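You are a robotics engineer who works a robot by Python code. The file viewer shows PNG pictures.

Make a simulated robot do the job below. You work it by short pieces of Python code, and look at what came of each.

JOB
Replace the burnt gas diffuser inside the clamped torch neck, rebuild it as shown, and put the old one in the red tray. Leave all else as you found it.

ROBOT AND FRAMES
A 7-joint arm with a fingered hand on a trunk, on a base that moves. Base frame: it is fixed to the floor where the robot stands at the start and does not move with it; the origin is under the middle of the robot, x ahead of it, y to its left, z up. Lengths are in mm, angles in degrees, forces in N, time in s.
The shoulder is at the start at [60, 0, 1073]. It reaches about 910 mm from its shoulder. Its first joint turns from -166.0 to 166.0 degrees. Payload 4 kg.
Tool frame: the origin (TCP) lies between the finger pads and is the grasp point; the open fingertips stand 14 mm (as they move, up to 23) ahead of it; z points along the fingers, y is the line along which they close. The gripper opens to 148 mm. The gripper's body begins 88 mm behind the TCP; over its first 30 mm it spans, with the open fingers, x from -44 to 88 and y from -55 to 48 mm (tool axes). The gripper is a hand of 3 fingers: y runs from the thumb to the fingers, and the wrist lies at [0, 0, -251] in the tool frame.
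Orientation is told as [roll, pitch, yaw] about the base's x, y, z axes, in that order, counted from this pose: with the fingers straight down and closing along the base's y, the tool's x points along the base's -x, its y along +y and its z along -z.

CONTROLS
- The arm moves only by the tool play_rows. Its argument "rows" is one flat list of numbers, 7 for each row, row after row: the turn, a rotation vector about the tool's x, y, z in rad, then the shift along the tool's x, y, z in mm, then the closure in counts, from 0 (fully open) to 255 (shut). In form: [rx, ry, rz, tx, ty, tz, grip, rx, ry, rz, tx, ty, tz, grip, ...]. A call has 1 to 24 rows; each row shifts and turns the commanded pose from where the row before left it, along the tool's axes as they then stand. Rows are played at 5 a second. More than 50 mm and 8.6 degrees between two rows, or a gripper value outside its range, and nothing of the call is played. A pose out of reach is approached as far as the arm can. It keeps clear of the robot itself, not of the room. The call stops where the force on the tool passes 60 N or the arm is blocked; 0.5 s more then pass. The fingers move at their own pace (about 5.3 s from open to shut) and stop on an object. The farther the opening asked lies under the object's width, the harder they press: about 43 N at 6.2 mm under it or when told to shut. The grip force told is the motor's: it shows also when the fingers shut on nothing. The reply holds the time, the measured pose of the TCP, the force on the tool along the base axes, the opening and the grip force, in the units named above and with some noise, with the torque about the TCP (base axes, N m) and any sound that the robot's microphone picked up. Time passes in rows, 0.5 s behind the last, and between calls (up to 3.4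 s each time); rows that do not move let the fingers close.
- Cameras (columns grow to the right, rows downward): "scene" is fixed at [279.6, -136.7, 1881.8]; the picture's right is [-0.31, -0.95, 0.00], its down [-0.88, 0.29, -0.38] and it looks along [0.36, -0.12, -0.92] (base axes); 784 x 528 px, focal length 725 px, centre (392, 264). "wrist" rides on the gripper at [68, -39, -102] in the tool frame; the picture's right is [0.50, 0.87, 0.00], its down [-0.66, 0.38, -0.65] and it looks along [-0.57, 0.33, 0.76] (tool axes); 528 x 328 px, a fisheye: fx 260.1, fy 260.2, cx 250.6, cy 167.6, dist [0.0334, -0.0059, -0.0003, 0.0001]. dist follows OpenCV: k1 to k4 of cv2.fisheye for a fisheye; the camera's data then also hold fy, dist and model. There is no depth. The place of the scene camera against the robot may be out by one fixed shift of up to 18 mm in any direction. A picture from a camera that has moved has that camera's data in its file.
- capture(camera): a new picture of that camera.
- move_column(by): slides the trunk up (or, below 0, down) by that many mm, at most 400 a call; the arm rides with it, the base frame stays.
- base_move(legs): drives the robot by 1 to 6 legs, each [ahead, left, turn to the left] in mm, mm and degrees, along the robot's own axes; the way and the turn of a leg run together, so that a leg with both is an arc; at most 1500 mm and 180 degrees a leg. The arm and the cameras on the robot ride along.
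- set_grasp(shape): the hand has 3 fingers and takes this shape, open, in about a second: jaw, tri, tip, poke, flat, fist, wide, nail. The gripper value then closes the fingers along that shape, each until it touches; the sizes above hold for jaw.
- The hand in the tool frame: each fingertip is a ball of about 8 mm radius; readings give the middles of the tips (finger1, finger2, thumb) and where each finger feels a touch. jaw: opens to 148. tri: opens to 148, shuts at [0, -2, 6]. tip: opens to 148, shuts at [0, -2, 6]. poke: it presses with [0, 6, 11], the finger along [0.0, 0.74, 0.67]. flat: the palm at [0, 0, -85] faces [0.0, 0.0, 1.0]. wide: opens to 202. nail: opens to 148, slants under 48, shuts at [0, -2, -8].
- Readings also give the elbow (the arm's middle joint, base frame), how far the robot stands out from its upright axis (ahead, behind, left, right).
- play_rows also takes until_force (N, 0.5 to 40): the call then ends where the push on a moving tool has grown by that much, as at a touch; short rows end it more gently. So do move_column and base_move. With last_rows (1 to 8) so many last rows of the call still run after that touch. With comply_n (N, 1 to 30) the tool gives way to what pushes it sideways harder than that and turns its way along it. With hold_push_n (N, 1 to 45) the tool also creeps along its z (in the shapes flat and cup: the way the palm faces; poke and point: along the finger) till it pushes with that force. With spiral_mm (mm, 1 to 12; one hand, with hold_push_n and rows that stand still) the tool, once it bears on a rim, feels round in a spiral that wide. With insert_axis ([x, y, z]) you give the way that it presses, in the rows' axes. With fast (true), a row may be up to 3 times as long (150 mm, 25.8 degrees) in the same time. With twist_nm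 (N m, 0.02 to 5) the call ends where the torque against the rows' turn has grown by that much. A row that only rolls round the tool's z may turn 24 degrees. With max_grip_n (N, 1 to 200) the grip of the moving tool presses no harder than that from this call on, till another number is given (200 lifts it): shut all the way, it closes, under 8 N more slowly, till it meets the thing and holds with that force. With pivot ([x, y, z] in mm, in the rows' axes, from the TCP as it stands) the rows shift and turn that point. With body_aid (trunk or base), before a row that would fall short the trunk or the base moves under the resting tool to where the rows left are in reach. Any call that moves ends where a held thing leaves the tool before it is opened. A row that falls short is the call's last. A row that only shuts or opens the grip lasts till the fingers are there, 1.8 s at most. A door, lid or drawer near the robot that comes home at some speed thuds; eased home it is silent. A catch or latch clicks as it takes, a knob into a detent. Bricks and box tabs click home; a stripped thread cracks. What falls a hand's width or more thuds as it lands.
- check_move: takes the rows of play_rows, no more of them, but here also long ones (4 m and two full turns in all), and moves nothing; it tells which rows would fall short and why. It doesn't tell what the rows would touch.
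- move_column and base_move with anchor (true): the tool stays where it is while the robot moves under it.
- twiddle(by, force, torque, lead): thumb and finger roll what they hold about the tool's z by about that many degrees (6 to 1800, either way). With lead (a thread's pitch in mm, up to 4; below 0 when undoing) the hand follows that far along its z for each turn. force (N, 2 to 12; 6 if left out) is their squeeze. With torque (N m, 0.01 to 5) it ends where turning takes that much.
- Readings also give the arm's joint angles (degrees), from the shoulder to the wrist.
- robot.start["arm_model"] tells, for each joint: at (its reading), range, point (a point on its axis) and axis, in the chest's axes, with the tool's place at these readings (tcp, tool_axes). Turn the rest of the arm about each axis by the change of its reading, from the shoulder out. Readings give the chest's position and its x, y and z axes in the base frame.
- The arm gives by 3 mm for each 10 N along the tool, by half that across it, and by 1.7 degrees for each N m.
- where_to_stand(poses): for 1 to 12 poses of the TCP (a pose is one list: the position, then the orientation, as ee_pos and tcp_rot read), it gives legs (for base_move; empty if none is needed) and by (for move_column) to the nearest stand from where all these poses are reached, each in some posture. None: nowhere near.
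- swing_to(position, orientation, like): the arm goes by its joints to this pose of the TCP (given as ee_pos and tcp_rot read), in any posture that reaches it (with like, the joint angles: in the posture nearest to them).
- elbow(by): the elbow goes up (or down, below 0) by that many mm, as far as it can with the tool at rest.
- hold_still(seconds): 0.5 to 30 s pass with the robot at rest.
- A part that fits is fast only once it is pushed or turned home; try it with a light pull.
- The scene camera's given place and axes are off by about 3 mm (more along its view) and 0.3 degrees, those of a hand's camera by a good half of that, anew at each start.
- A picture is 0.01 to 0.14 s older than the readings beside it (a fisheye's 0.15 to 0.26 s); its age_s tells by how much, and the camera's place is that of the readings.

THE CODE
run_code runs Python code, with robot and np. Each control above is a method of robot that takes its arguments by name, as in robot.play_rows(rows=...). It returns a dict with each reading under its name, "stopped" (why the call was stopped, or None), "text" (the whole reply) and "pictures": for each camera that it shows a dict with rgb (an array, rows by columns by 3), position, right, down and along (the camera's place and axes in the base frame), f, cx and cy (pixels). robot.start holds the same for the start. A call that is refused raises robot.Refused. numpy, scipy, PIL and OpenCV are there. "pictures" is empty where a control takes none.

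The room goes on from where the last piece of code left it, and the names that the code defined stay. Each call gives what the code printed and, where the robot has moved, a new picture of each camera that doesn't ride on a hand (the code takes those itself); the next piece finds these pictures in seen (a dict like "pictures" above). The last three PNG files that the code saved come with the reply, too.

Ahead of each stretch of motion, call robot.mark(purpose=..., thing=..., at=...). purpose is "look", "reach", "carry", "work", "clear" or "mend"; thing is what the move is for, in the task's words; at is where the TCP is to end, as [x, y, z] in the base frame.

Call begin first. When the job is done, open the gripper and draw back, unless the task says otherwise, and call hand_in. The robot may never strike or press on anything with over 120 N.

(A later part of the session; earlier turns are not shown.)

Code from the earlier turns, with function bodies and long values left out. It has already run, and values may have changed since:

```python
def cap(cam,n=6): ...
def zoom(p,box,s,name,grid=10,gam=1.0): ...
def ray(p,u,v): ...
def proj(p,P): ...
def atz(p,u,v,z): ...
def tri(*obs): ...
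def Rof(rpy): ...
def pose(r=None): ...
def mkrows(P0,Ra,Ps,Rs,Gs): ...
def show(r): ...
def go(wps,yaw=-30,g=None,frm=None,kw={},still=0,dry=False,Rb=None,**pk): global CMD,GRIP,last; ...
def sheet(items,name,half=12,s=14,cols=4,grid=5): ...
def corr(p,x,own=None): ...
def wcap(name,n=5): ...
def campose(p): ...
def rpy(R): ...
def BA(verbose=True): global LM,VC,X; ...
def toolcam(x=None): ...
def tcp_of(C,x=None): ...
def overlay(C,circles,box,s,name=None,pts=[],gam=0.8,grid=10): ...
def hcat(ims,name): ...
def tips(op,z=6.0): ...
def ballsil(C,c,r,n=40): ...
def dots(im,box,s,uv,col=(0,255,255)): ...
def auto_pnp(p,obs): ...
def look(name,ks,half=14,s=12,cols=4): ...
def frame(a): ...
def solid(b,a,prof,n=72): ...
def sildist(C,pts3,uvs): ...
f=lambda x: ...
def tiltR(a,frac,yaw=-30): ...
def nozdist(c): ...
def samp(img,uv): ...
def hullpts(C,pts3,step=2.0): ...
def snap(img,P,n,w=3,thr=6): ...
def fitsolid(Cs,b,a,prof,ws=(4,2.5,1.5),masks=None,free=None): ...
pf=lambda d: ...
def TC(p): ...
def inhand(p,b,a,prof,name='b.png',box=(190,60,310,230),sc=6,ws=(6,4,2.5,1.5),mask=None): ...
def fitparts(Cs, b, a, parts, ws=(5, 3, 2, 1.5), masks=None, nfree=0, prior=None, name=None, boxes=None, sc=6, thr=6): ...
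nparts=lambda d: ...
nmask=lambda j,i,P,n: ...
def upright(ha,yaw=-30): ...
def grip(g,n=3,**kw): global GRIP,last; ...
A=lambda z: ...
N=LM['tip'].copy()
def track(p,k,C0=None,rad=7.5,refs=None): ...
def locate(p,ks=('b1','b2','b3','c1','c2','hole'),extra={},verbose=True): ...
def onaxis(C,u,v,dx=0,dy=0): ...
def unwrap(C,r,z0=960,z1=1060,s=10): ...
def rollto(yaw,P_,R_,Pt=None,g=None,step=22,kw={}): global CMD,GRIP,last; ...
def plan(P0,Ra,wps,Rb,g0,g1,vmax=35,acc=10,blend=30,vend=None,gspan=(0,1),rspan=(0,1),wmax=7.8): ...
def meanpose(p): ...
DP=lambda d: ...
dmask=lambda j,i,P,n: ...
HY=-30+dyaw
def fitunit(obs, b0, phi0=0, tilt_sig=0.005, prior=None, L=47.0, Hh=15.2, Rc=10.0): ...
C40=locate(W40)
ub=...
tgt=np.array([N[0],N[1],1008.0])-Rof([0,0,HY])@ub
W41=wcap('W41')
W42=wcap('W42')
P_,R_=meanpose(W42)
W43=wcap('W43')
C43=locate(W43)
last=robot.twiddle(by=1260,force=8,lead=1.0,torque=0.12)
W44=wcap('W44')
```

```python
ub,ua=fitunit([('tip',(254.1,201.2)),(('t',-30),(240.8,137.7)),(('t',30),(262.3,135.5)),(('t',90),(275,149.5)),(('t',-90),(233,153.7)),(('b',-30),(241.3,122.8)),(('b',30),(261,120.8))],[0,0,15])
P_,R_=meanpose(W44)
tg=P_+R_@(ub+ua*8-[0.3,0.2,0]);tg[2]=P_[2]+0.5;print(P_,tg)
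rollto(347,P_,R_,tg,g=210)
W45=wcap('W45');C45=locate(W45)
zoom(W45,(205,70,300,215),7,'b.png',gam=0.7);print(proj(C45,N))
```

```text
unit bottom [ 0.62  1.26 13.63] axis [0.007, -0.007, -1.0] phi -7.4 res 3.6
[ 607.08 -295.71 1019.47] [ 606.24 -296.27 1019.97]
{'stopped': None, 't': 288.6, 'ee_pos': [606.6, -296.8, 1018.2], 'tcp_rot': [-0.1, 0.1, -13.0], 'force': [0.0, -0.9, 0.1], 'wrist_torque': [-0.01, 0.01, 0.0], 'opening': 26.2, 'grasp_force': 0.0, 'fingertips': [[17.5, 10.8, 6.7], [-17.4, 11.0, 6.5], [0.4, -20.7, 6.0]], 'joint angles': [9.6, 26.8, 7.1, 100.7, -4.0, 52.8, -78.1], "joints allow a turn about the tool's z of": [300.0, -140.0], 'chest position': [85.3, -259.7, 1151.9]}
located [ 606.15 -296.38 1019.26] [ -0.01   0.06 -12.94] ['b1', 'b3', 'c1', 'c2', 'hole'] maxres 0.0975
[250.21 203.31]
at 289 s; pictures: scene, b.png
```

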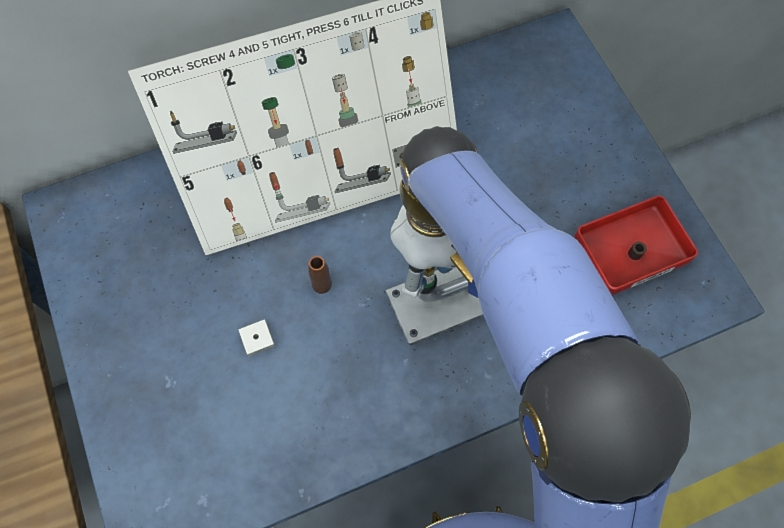

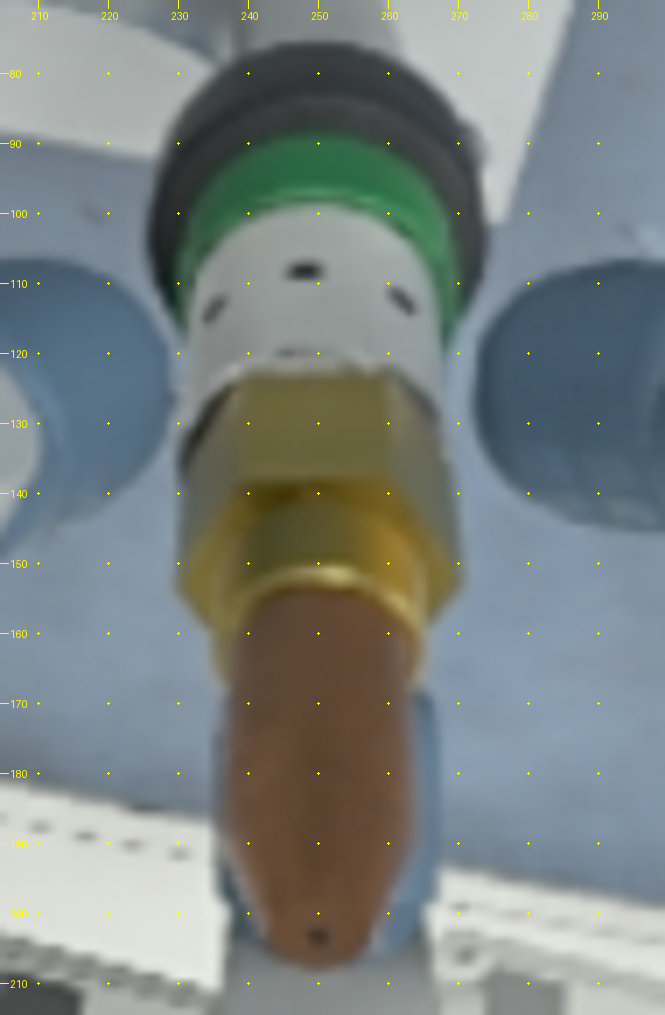

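```python
grip(255,3,max_grip_n=25)
W46=wcap('W46')
last=robot.play_rows(rows=[0,0,float(np.radians(2.5)),0,0,0,255]*20,twist_nm=0.3);show(last);CMD=pose()
W47=wcap('W47');C47=locate(W47)
hcat([zoom(W46,(195,70,310,215),6,None,gam=0.7),zoom(W47,(195,70,310,215),6,None,gam=0.7)],'b.png')
```

```text
{'stopped': None, 't': 290.7, 'ee_pos': [606.3, -298.7, 1017.6], 'tcp_rot': [-0.1, 0.2, -12.9], 'force': [-0.8, -3.3, -0.2], 'mean force': [-0.38, -1.05, -0.07], 'wrist_torque': [-0.02, 0.03, 0.0], 'opening': 14.5, 'grasp_force': 24.9, 'fingertips': [[11.9, 7.0, 5.2], [-12.7, 7.5, 4.7], [0.5, -12.6, 5.3]], 'touch': [[8.1, 4.4, 4.4], [-8.1, 4.6, 5.4], [-0.2, -9.7, 4.9]], 'joint angles': [9.6, 26.8, 7.1, 100.7, -4.0, 52.8, -78.1], "joints allow a turn about the tool's z of": [300.0, -140.0], 'chest position': [85.5, -260.0, 1151.8]}
{'stopped': 'stopped in row 9: the torque grew by the amount asked; the commanded pose is now the measured one', 't': 294.0, 'ee_pos': [607.3, -296.2, 1018.8], 'tcp_rot': [-0.2, 0.1, -32.5], 'force': [1.6, -2.3, 0.2], 'wrist_torque': [-0.04, 0.03, 0.27], 'opening': 14.0, 'grasp_force': 25.1, 'fingertips': [[12.9, 5.3, 5.2], [-9.6, 7.9, 5.7], [0.8, -14.0, 5.1]], 'touch': [[8.6, 3.4, 5.0], [-7.4, 4.9, 5.0], [1.0, -10.0, 4.9]], 'joint angles': [6.4, 26.9, 3.1, 100.4, -1.9, 53.0, -60.3], "joints allow a turn about the tool's z of": [280.0, -160.0], 'chest position': [85.6, -260.0, 1151.9], 'stopped in row 9': 'the torque grew by the amount asked; the commanded pose is now the measured one'}
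located [ 606.76 -296.78 1018.96] [ -0.2    0.07 -32.54] ['b1', 'b2', 'b3', 'c1', 'c2', 'hole'] maxres 0.1375
at 294 s; pictures: scene, b.png
```

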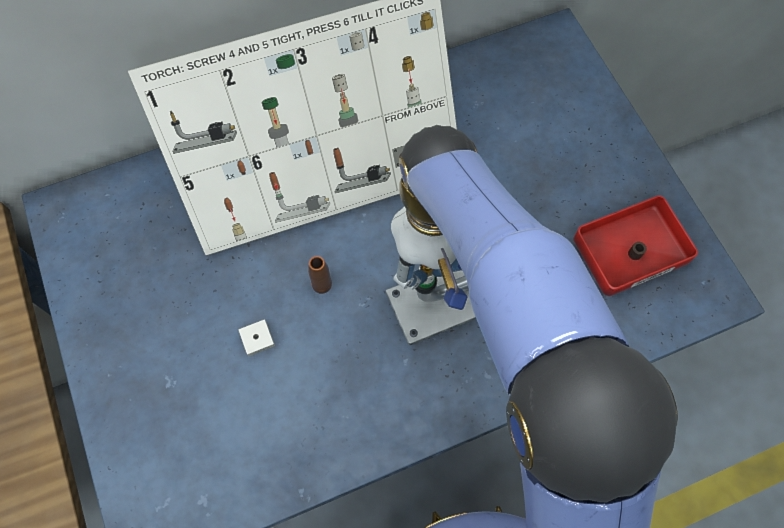

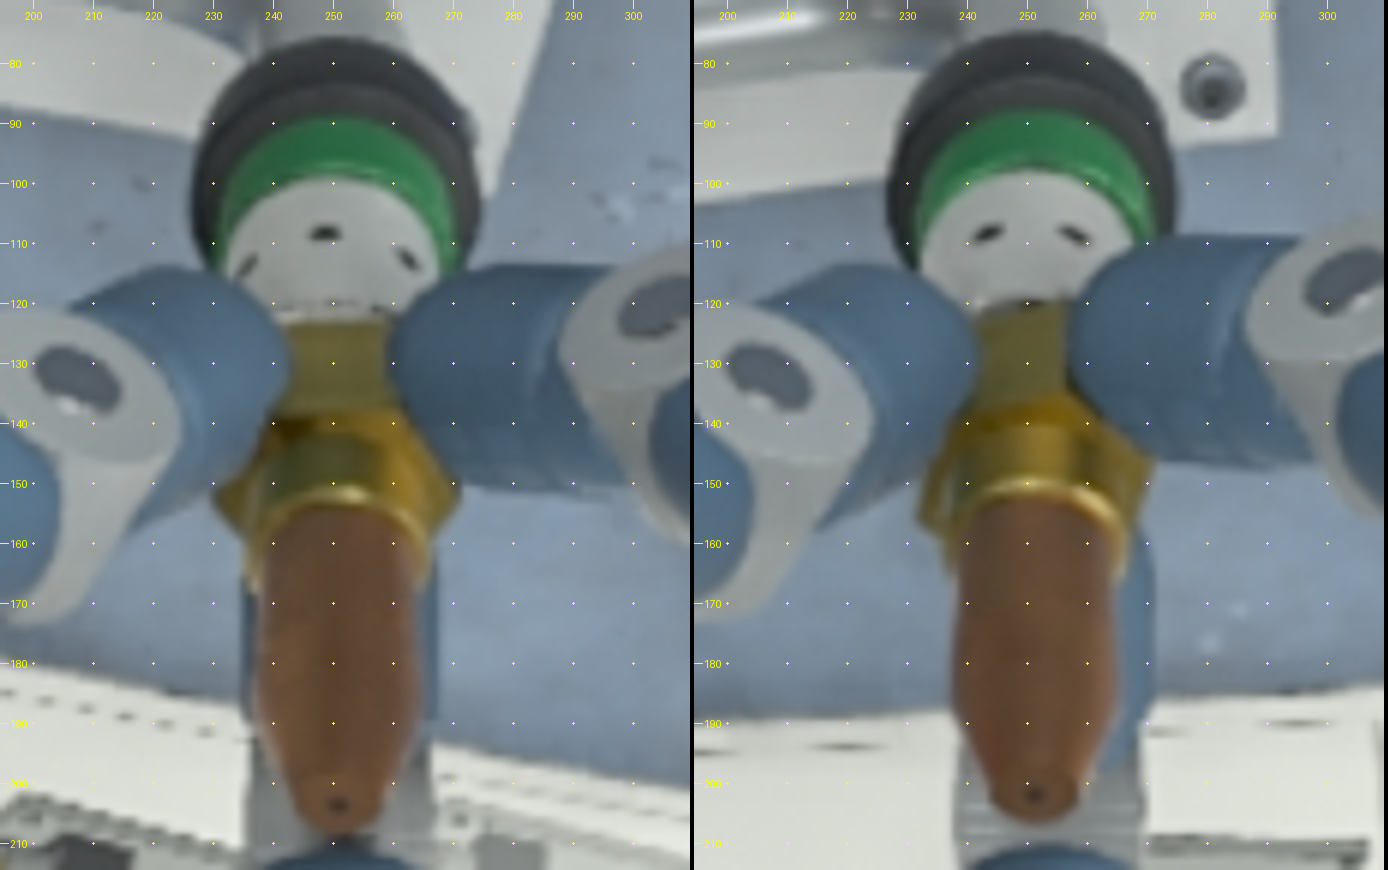

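```python
robot.mark(purpose='reach',thing='contact tip',at=[N[0],N[1],1046])
grip(214,1)
W48=wcap('W48');C48=locate(W48);P_,R_=tcp_of(C48)
go([N[0],N[1]-0.2,1045.5],yaw=-15,frm=(P_,R_),g=224,gspan=(0.5,1),vmax=9,acc=4,rspan=(0.3,1))
W49=wcap('W49');C49=locate(W49)
hcat([zoom(W48,(195,70,310,215),6,None,gam=0.7),zoom(W49,(195,60,310,205),6,None,gam=0.7)],'b.png')
```

```text
{'stopped': None, 't': 296.0, 'ee_pos': [606.2, -296.8, 1016.8], 'tcp_rot': [-0.3, 0.2, -33.0], 'force': [-0.5, 0.1, -0.7], 'mean force': [0.56, -0.69, 0.13], 'wrist_torque': [-0.02, 0.01, -0.01], 'opening': 24.0, 'grasp_force': 0.0, 'fingertips': [[17.1, 9.0, 6.2], [-17.6, 9.5, 6.3], [-0.4, -18.7, 4.5]], 'joint angles': [6.4, 27.0, 3.0, 100.4, -1.7, 52.9, -59.9], "joints allow a turn about the tool's z of": [280.0, -160.0], 'chest position': [85.3, -259.8, 1151.9]}
located [ 606.56 -297.3  1018.22] [ -0.11   0.24 -33.03] ['b1', 'b2', 'b3', 'c1', 'c2', 'hole'] maxres 0.14
rows 5 {'stopped': None, 't': 297.5, 'ee_pos': [605.8, -296.9, 1044.3], 'tcp_rot': [-0.1, 0.1, -14.9], 'force': [0.6, 0.8, -0.2], 'wrist_torque': [0.01, 0.01, -0.02], 'opening': 19.3, 'grasp_force': 6.9, 'fingertips': [[10.0, 6.4, 4.0], [-11.4, 5.9, 3.6], [0.7, -11.7, 3.8]], 'touch': [[4.8, 3.1, 4.1], [-5.1, 3.0, 3.0], [-0.2, -5.7, 3.3]], 'joint angles': [9.5, 24.7, 7.0, 98.9, -3.6, 56.6, -76.6], "joints allow a turn about the tool's z of": [300.0, -140.0], 'chest position': [85.4, -259.6, 1151.8]}
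located [ 606.19 -296.45 1044.36] [ -0.06   0.06 -15.53] ['b1', 'b3', 'c1', 'c2', 'hole'] maxres 0.2025
at 297 s; pictures: scene, b.png
```

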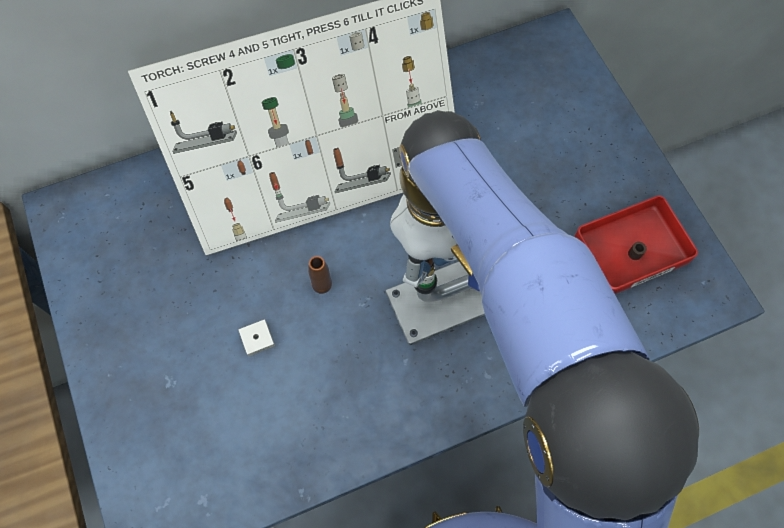

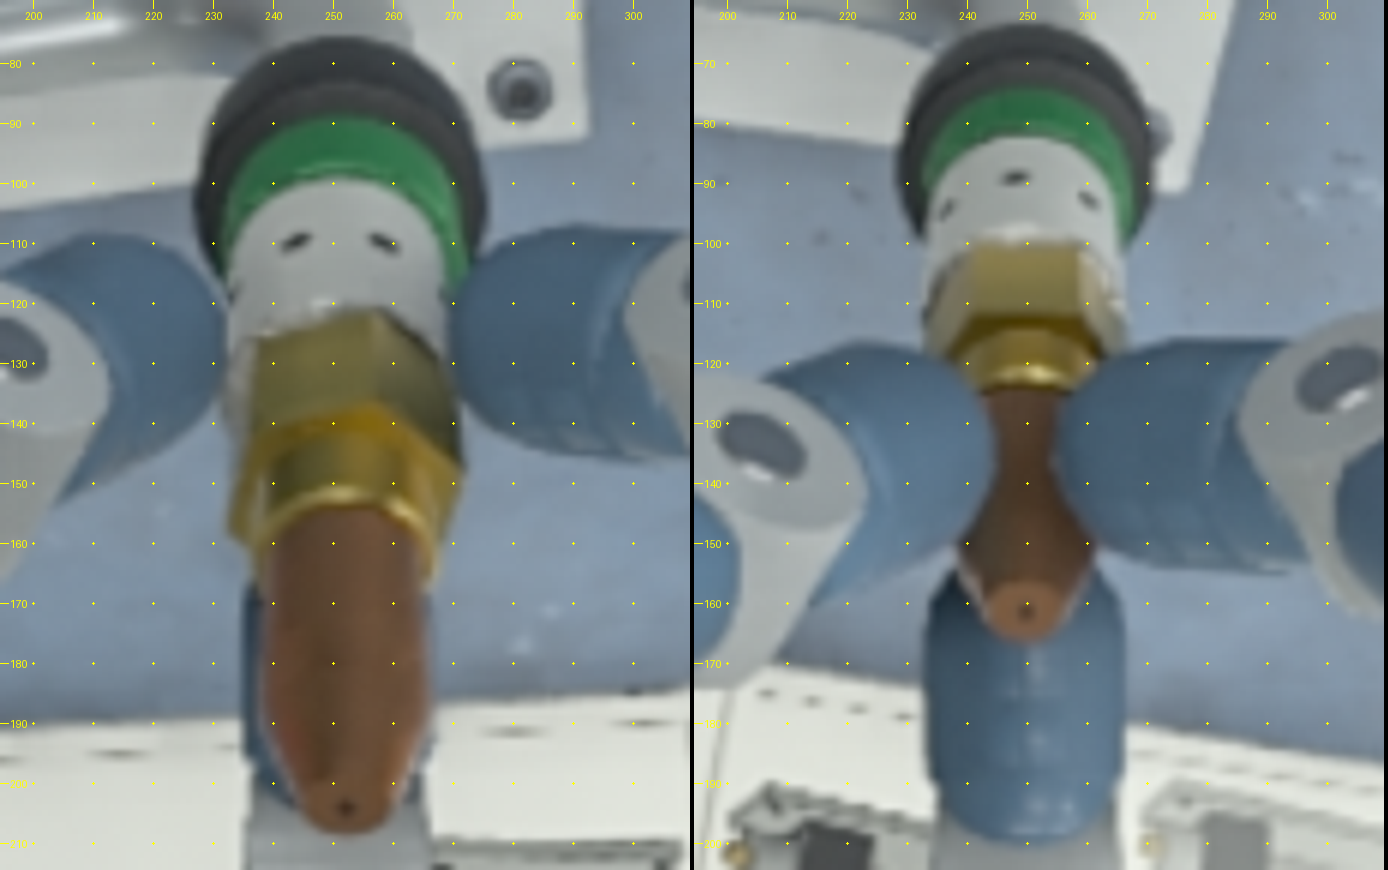

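```python
robot.mark(purpose='work',thing='contact tip (screw it tight)',at=[N[0],N[1],1045])
grip(255,3,max_grip_n=22)
W50=wcap('W50')
last=robot.play_rows(rows=[0,0,float(np.radians(2.5)),0,0,0,255]*16,twist_nm=0.17);show(last);CMD=pose()
W51=wcap('W51');C51=locate(W51)
hcat([zoom(W50,(195,60,310,205),6,None,gam=0.7),zoom(W51,(195,60,310,205),6,None,gam=0.7)],'b.png')
```

```text
{'stopped': None, 't': 298.7, 'ee_pos': [606.0, -296.8, 1044.5], 'tcp_rot': [-0.1, 0.1, -15.0], 'force': [0.0, 0.7, 0.7], 'mean force': [-0.23, 1.05, -0.03], 'wrist_torque': [0.06, -0.01, 0.01], 'opening': 16.8, 'grasp_force': 21.8, 'fingertips': [[10.6, 4.9, 5.0], [-8.6, 5.0, 3.3], [-0.7, -10.8, 3.5]], 'touch': [[5.6, 3.0, 3.9], [-4.7, 2.9, 2.5], [0.1, -6.6, 3.5]], 'joint angles': [9.4, 24.7, 6.9, 98.9, -3.5, 56.7, -76.4], "joints allow a turn about the tool's z of": [300.0, -140.0], 'chest position': [85.4, -259.7, 1151.8]}
{'stopped': None, 't': 303.2, 'ee_pos': [607.1, -295.2, 1043.6], 'tcp_rot': [0.1, 0.1, -54.6], 'force': [-2.4, 2.1, -0.5], 'wrist_torque': [0.02, 0.0, 0.15], 'opening': 16.8, 'grasp_force': 22.0, 'fingertips': [[9.7, 2.6, 3.3], [-7.4, 7.7, 2.9], [-0.7, -10.8, 3.5]], 'touch': [[4.8, 1.9, 3.4], [-5.9, 3.9, 2.9], [-1.1, -6.1, 2.6]], 'joint angles': [3.6, 24.5, -0.7, 99.1, 0.5, 56.3, -40.1], "joints allow a turn about the tool's z of": [260.0, -180.0], 'chest position': [85.2, -259.4, 1151.8]}
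located [ 606.27 -296.15 1044.66] [  0.17   0.12 -54.59] ['b1', 'b2', 'b3', 'c1', 'hole'] maxres 0.2725
at 303 s; pictures: scene, b.png
```

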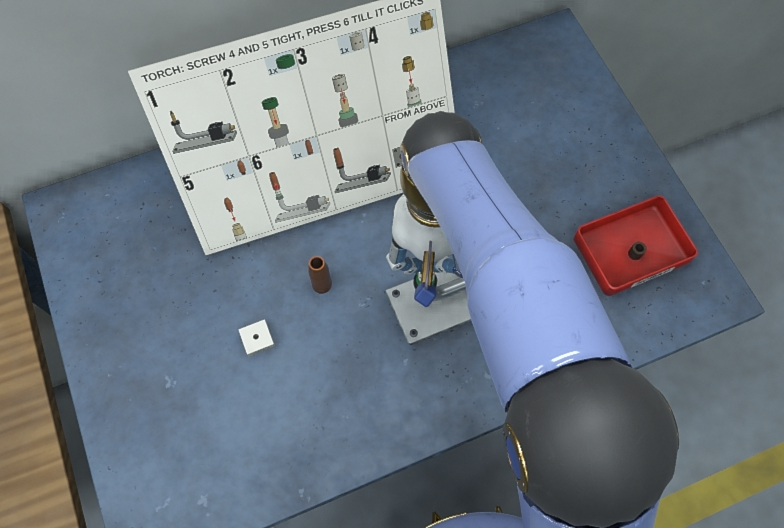

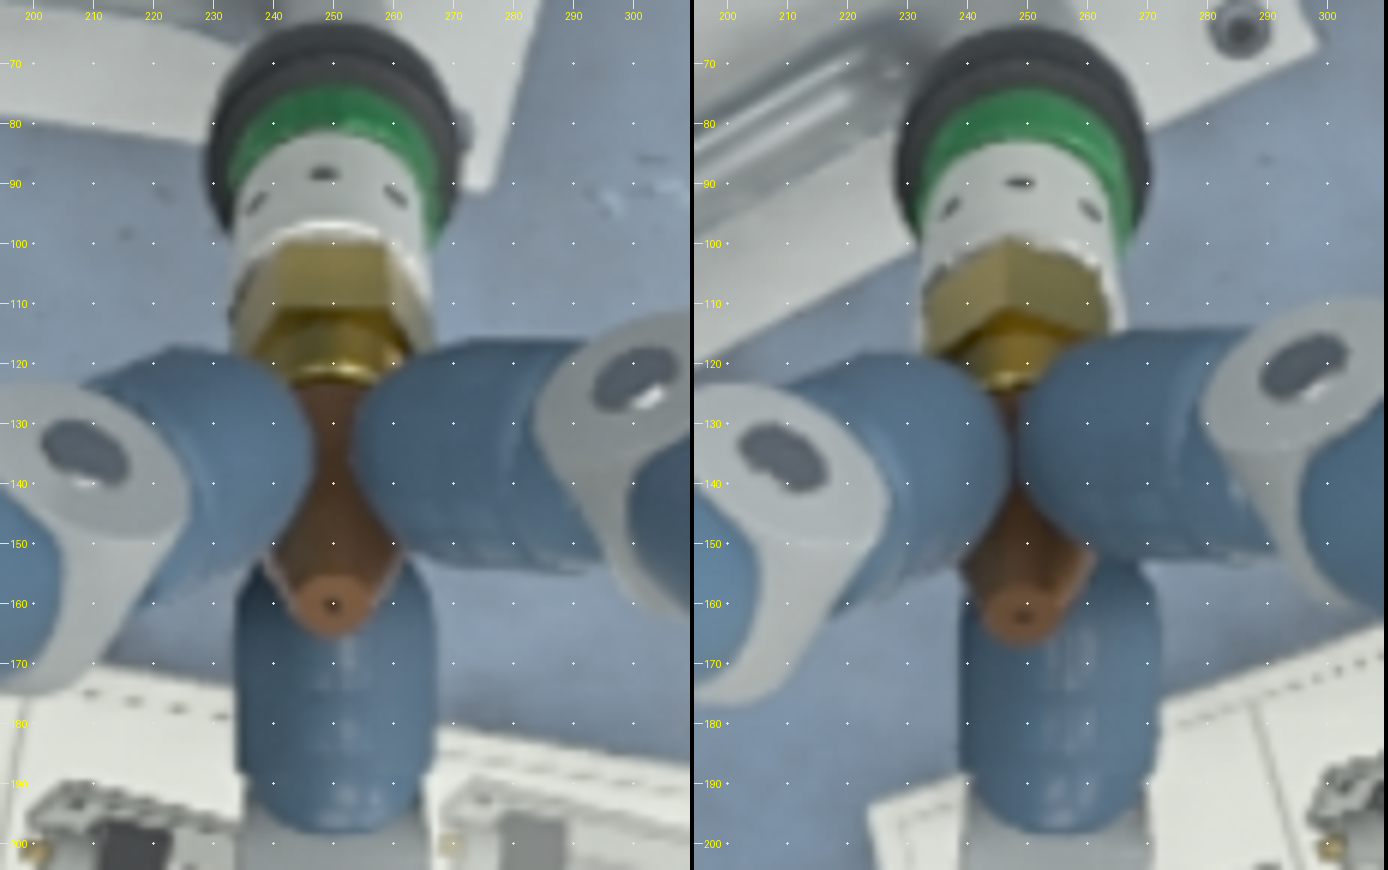

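```python
C14=VC['W14']
zb,za,_=fitparts([C14],np.array([690,-167.5,851.]),np.array([0,0,1.]),nparts,masks=nmask,nfree=1,prior=lambda x:[x[3]/0.003,x[4]/0.003,(x[2]-851)/0.7])
robot.mark(purpose='clear',thing='contact tip',at=[N[0],N[1],1085])
grip(200,1)
assert last['opening']>26
W52=wcap('W52');C52=locate(W52);P_,R_=tcp_of(C52);print(proj(C52,N))
robot.mark(purpose='reach',thing='nozzle',at=[zb[0],zb[1],903])
go([[P_[0],P_[1],1098],[665,-205,1085],[zb[0],zb[1],1020],[zb[0],zb[1],958]],frm=(P_,R_),g=175,gspan=(0,0.4),vmax=24,acc=5,blend=35)
W53=look('W53',[])
P_,R_=meanpose(W53)
hb,ha,_=fitparts([TC(W53)],R_.T@(zb-P_),np.array([0,0,-1.]),nparts,masks=nmask,nfree=1,prior=lambda x:[x[3]/0.005,x[4]/0.005,(x[2]-(P_[2]-851))/1.0],name='b.png',boxes=[(205,40,300,170)])
print(P_,P_+R_@hb)
zoom(W52,(205,60,300,180),8,'c.png',gam=0.7)
```

```text
bottom [ 690.27 -166.61  851.5 ] axis [0.002, 0.0, 1.0] free [-0.08] med 0.11
{'stopped': None, 't': 304.7, 'ee_pos': [608.2, -297.4, 1044.9], 'tcp_rot': [0.0, 0.0, -55.0], 'force': [-0.5, -0.5, 0.3], 'mean force': [-0.87, 1.17, -0.72], 'wrist_torque': [0.03, 0.02, -0.01], 'opening': 32.2, 'grasp_force': 0.0, 'fingertips': [[20.6, 11.7, 5.2], [-20.0, 12.2, 6.1], [0.6, -23.0, 5.6]], 'joint angles': [3.6, 24.5, -0.8, 98.9, 0.5, 56.4, -40.0], "joints allow a turn about the tool's z of": [260.0, -180.0], 'chest position': [85.3, -259.8, 1151.9]}
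located [ 607.04 -297.54 1045.53] [  0.16   0.03 -54.88] ['b1', 'b2', 'b3', 'c1', 'hole'] maxres 0.3225
[251.95 158.86]
rows 17 {'stopped': None, 't': 308.5, 'ee_pos': [691.9, -166.3, 955.7], 'tcp_rot': [-0.4, 0.0, -30.0], 'force': [-1.0, -0.5, 0.8], 'wrist_torque': [-0.01, -0.01, 0.05], 'opening': 47.3, 'grasp_force': 0.0, 'fingertips': [[26.8, 15.3, 5.9], [-26.8, 16.3, 6.1], [-0.2, -31.1, 5.6]], 'joint angles': [-6.4, 46.1, 6.4, 78.5, -5.9, 55.9, -46.1], "joints allow a turn about the tool's z of": [250.0, -150.0], 'chest position': [85.2, -259.8, 1151.8]}
{}
bottom [  0.55  -0.55 106.75] axis [0.001, -0.006, -1.0] free [-0.16] med 0.13
[ 690.42 -166.15  956.01] [ 689.36 -166.94  849.27]
at 308 s; pictures: scene, a.png, b.png, c.png
```

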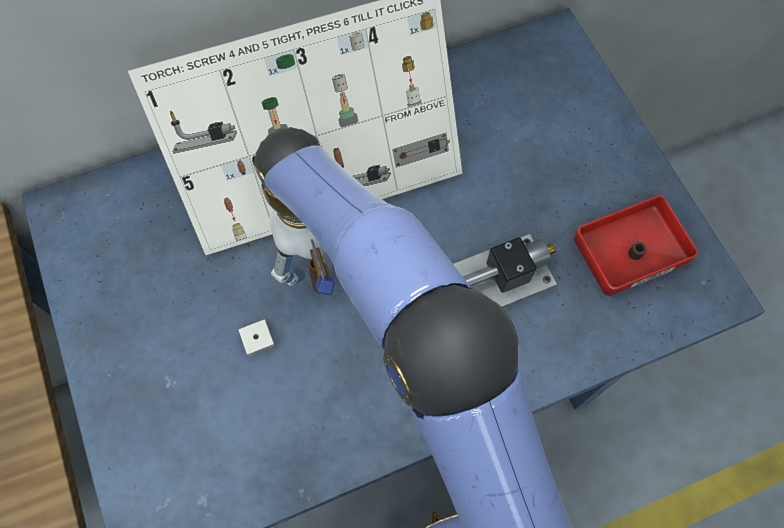

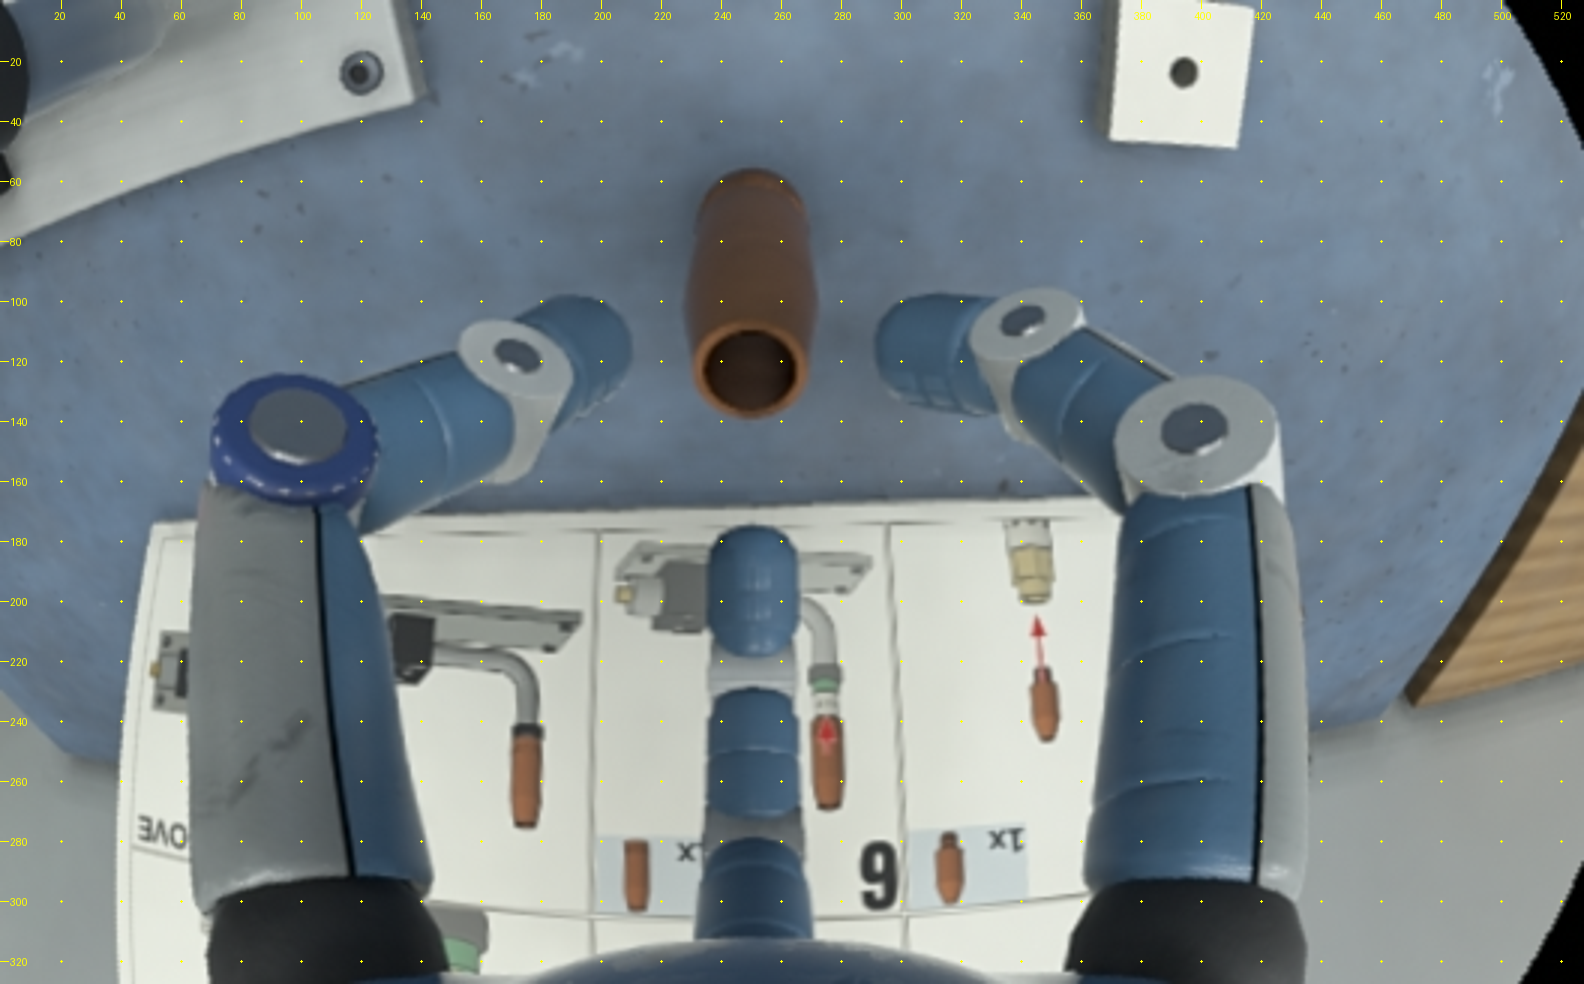

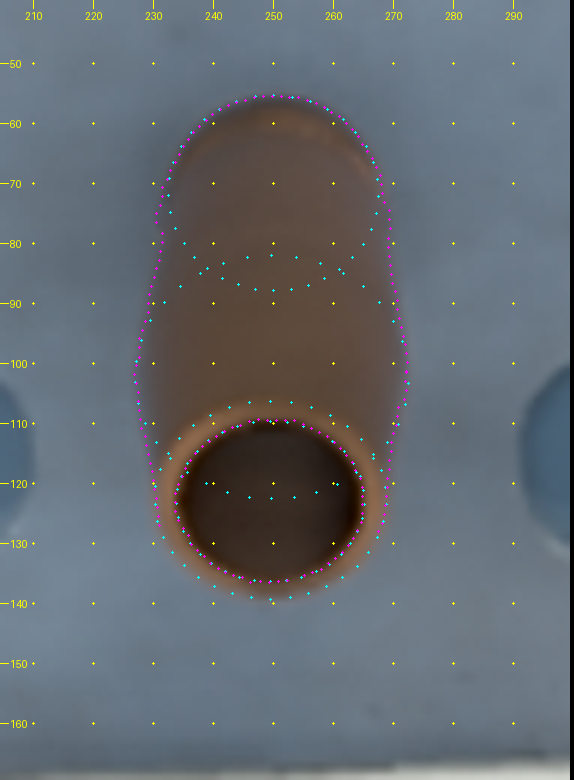

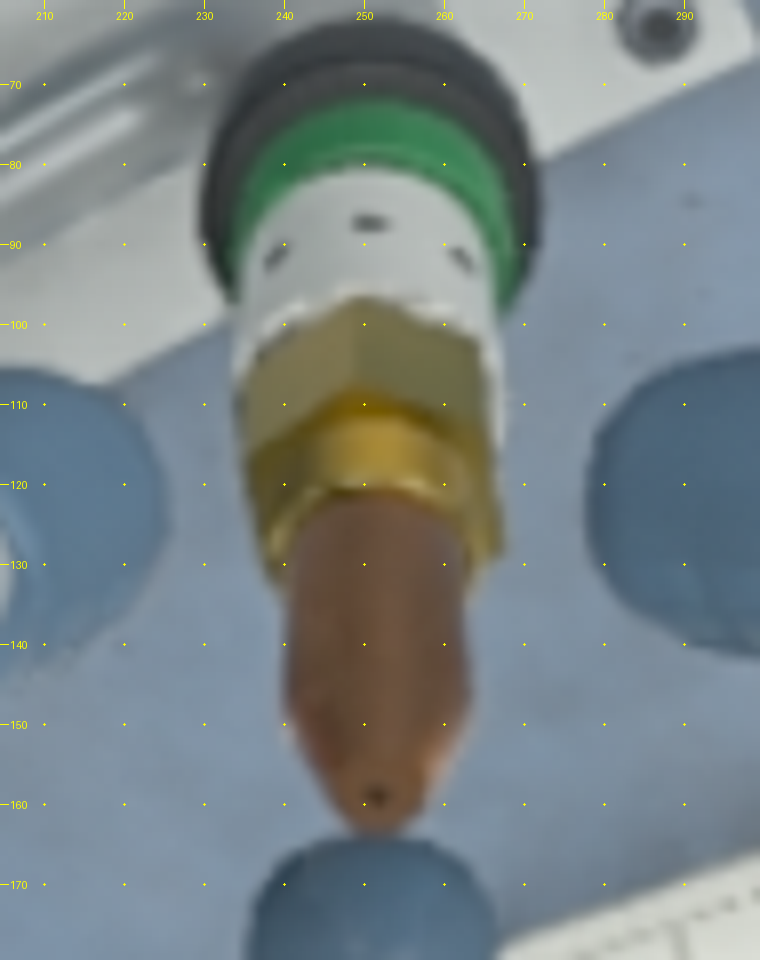

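```python
Z=P_+R_@(hb+ha*47)
go(Z-Rof([0,0,-30])@np.array([0.4,0.5,6.]),frm=(P_,R_),vmax=12,acc=4,kw=dict(max_grip_n=8))
W54=wcap('W54')
hb,ha,_=fitparts([TC(W54)],np.array([0,0,53.]),np.array([0,0,-1.]),nparts,masks=nmask,nfree=1,prior=lambda x:[x[3]/0.005,x[4]/0.005],name='b.png',boxes=[(190,60,310,230)],ws=(7,4,2,1.5))
off=hb+ha*47-[0.4,0.5,0];off[2]=0;print(off)
assert np.linalg.norm(off)<3
go(CMD[0]+CMD[1]@off,g=255,gspan=(0,0.01),still=6,kw=dict(max_grip_n=8))
W55=wcap('W55')
hb,ha,_=fitparts([TC(W55)],hb-off,ha,nparts,masks=nmask,nfree=1,name='c.png',boxes=[(190,60,310,230)])
```

```text
rows 8 {'stopped': None, 't': 310.5, 'ee_pos': [689.5, -168.0, 901.9], 'tcp_rot': [0.2, 0.0, -30.1], 'force': [-0.1, 0.3, -0.1], 'wrist_torque': [0.01, 0.0, -0.03], 'opening': 47.3, 'grasp_force': 0.1, 'fingertips': [[26.8, 15.3, 5.9], [-26.8, 16.3, 6.1], [-0.2, -31.1, 5.6]], 'joint angles': [-6.0, 50.9, 6.3, 80.1, -6.2, 49.3, -46.2], "joints allow a turn about the tool's z of": [260.0, -150.0], 'chest position': [85.4, -259.8, 1151.9]}
bottom [-0.39  1.74 52.03] axis [-0.001, 0.003, -1.0] free [-0.04] med 0.12
[-0.84  1.37  0.  ]
rows 7 {'stopped': None, 't': 312.3, 'ee_pos': [690.0, -166.3, 901.7], 'tcp_rot': [0.2, 0.0, -30.1], 'force': [0.3, 0.3, -0.7], 'mean force': [0.03, -0.04, 0.11], 'wrist_torque': [0.02, 0.02, 0.02], 'opening': 26.2, 'grasp_force': 5.2, 'fingertips': [[17.5, 10.5, 6.4], [-17.0, 9.9, 5.6], [-0.4, -20.5, 5.7]], 'touch': [[13.6, 7.1, 6.7], [-11.5, 7.5, 5.3], [0.3, -13.8, 5.6]], 'joint angles': [-6.1, 51.2, 6.3, 79.7, -6.2, 49.5, -46.2], "joints allow a turn about the tool's z of": [260.0, -150.0], 'chest position': [85.4, -259.7, 1151.8]}
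bottom [ 0.21  0.33 51.39] axis [-0.004, 0.003, -1.0] free [0.01] med 0.12
at 312 s; pictures: scene, b.png, c.png
```

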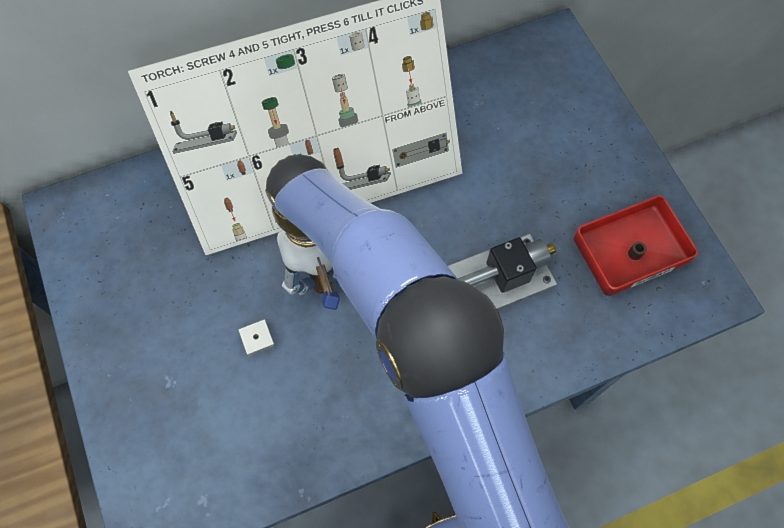

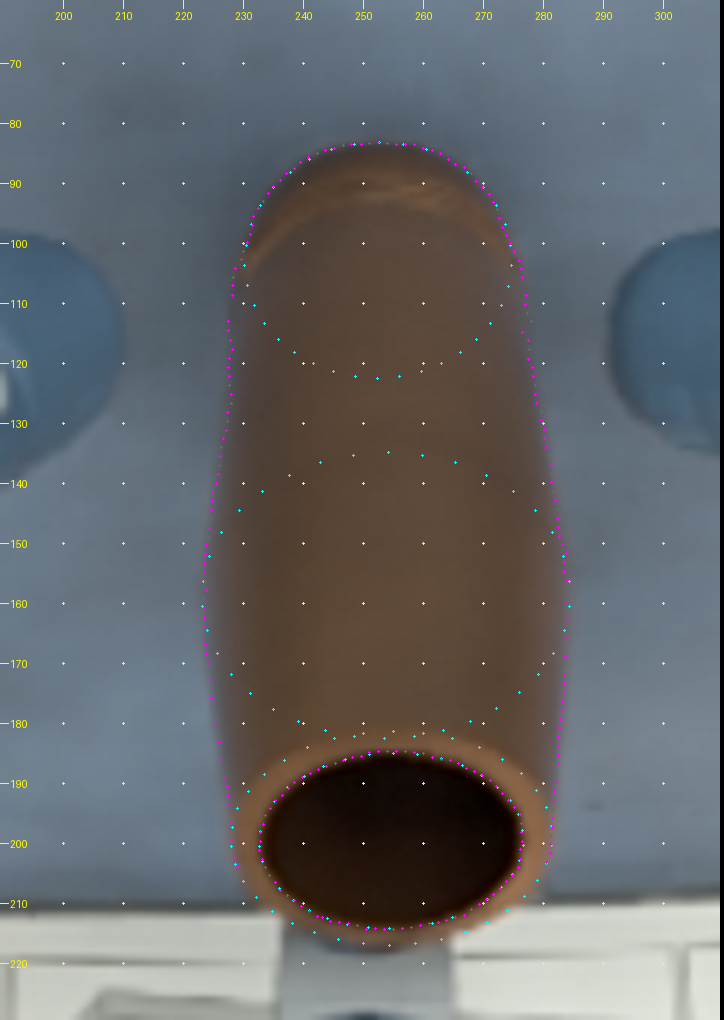

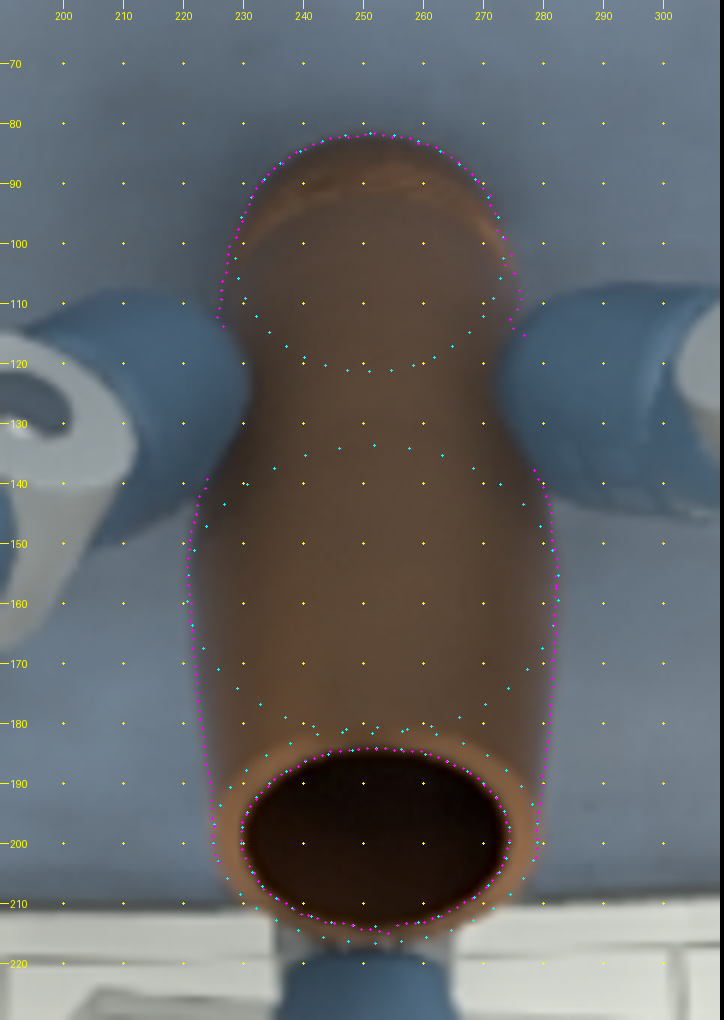

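```python
robot.mark(purpose='carry',thing='nozzle, onto the torch neck',at=[N[0],N[1],1023])
P_,R_=meanpose(W55)
go([[P_[0],P_[1],1040],[655,-222,1135],[N[0],N[1],1138],[N[0],N[1],1090]],frm=(P_,R_),vmax=24,acc=4,blend=36,dry=False) if False else None
wp=[[P_[0],P_[1],1040],[655,-222,1133],[N[0],N[1],1136],[N[0],N[1],1090]]
Ps,_,_=plan(P_,R_,wp,Rof([0,0,-30]),255,255,vmax=22,acc=3,blend=36)
print([(round(float(np.linalg.norm((p-N)[:2])),1),round(float(p[2]-51.5-N[2]),1)) for p in Ps[-10:]],len(Ps))
assert all(np.linalg.norm((p-N)[:2])<1.5 or p[2]-51.5-N[2]>8 or np.linalg.norm((p-N)[:2])>70 for p in Ps)
go(wp,frm=(P_,R_),vmax=22,acc=3,blend=36)
W56=look('W56',[]);C56=locate(W56)
hb,ha,_=fitparts([TC(W56)],hb,ha,nparts,masks=nmask,nfree=1,name='c.png',boxes=[(190,40,310,230)],ws=(2.5,2,1.5))
P_,R_=tcp_of(C56);print(P_+R_@hb-N,R_@ha)
```

```text
[(83.9, 21.7), (63.5, 28.2), (42.1, 29.6), (22.5, 29.2), (7.0, 23.5), (0.3, 11.8), (0.0, 0.8), (0.0, -7.3), (0.0, -12.6), (0.0, -15.0)] 24
rows 24 {'stopped': None, 't': 317.4, 'ee_pos': [607.5, -295.8, 1090.8], 'tcp_rot': [-0.3, 0.2, -30.0], 'force': [0.6, -1.2, -1.3], 'wrist_torque': [0.0, 0.01, -0.02], 'opening': 25.0, 'grasp_force': 8.1, 'fingertips': [[17.4, 10.0, 6.4], [-17.0, 9.9, 5.6], [-0.4, -20.5, 5.7]], 'touch': [[13.0, 7.7, 5.8], [-12.1, 7.5, 5.9], [0.3, -14.5, 6.4]], 'joint angles': [8.5, 21.6, 5.9, 94.6, -2.7, 64.1, -62.0], "joints allow a turn about the tool's z of": [280.0, -120.0], 'chest position': [85.4, -259.8, 1151.9]}
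{}
located [ 606.82 -295.82 1093.18] [ -0.35   0.09 -30.04] ['b1', 'b2', 'b3', 'c1', 'c2', 'hole'] maxres 0.2275
bottom [-0.11  0.49 50.77] axis [0.013, -0.008, -1.0] free [-0.11] med 0.19
[  0.58   1.03 -11.08] [-0.01  0.    1.  ]
at 317 s; pictures: scene, a.png, c.png
```

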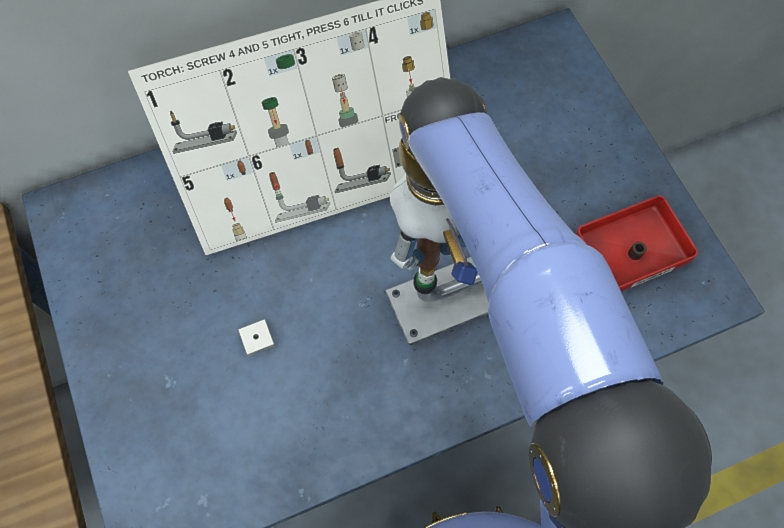

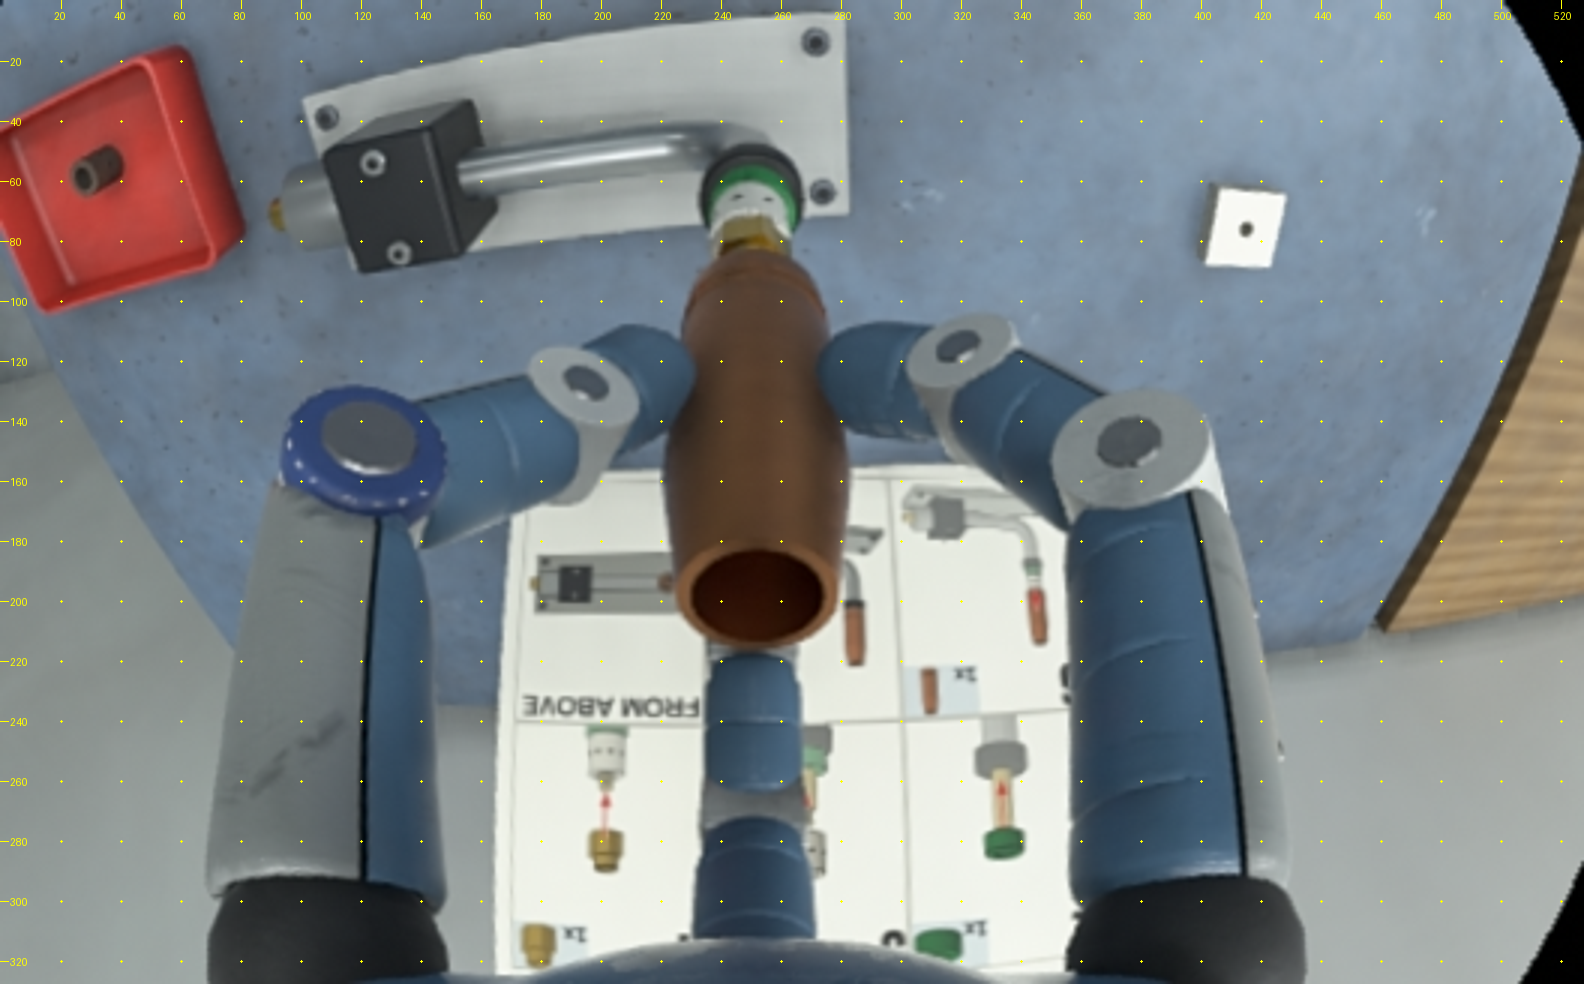

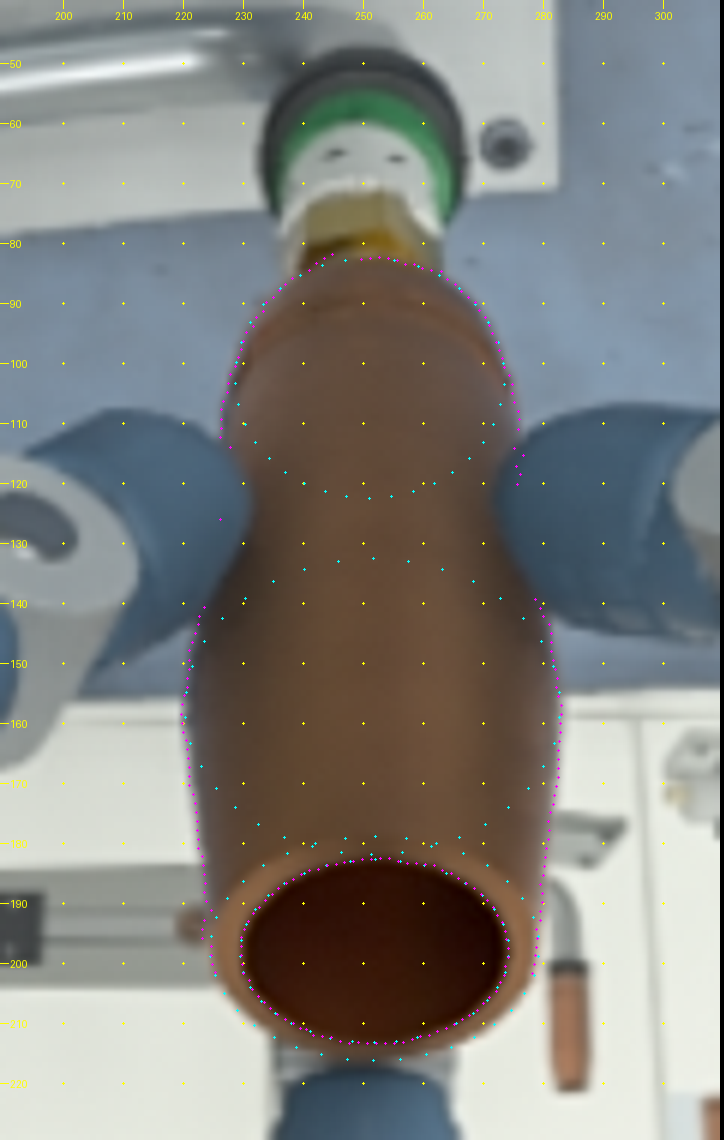

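```python
ha_=frame((ha+np.array([-0.0,0.0,-1]))/2)[2];Rb=upright(ha_);hb_=np.array([-0.1,0.45,51.2])
tg=np.array([N[0],N[1],989.5])-Rb@hb_
go([tg+[0,0,40],tg],Rb=Rb,frm=(P_,R_),vmax=5,acc=2.5,blend=5,rspan=(0,0.25),kw=dict(until_force=3.0))
W57=wcap('W57');C57=locate(W57)
hb,ha,_=fitparts([TC(W57)],hb,ha,nparts,masks=nmask,nfree=1,name='c.png',boxes=[(190,40,310,230)],ws=(2.5,2,1.5))
P_,R_=tcp_of(C57);print(P_+R_@hb-N,R_@ha)
```

```text
rows 12 {'stopped': "stopped in row 12: the force on the tool changed by as much as was asked; the commanded pose now lies on the row's line, as far along as the tool got", 't': 320.4, 'ee_pos': [608.3, -296.6, 1043.7], 'tcp_rot': [0.1, 0.2, -30.0], 'force': [0.7, -0.3, -3.7], 'wrist_torque': [0.0, 0.0, -0.03], 'opening': 25.1, 'grasp_force': 8.1, 'fingertips': [[17.9, 11.3, 6.0], [-17.6, 10.0, 5.8], [0.5, -19.8, 4.5]], 'touch': [[13.4, 8.1, 6.2], [-11.7, 6.6, 6.4], [-0.7, -13.7, 4.9]], 'joint angles': [8.9, 24.7, 5.9, 98.9, -2.7, 56.7, -62.3], "joints allow a turn about the tool's z of": [280.0, -150.0], 'chest position': [85.6, -259.8, 1151.8], 'stopped in row 12': "the force on the tool changed by as much as was asked; the commanded pose now lies on the row's line, as far along as the tool got"}
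located [ 606.65 -297.3  1044.8 ] [  0.13   0.19 -30.09] ['b1', 'b2', 'b3', 'c1', 'c2', 'hole'] maxres 0.16
bottom [ 0.42 -0.24 51.1 ] axis [0.001, 0.014, -1.0] free [-0.1] med 0.13
[ -0.27  -0.41 -59.78] [0.01 0.01 1.  ]
at 320 s; pictures: scene, c.png
```

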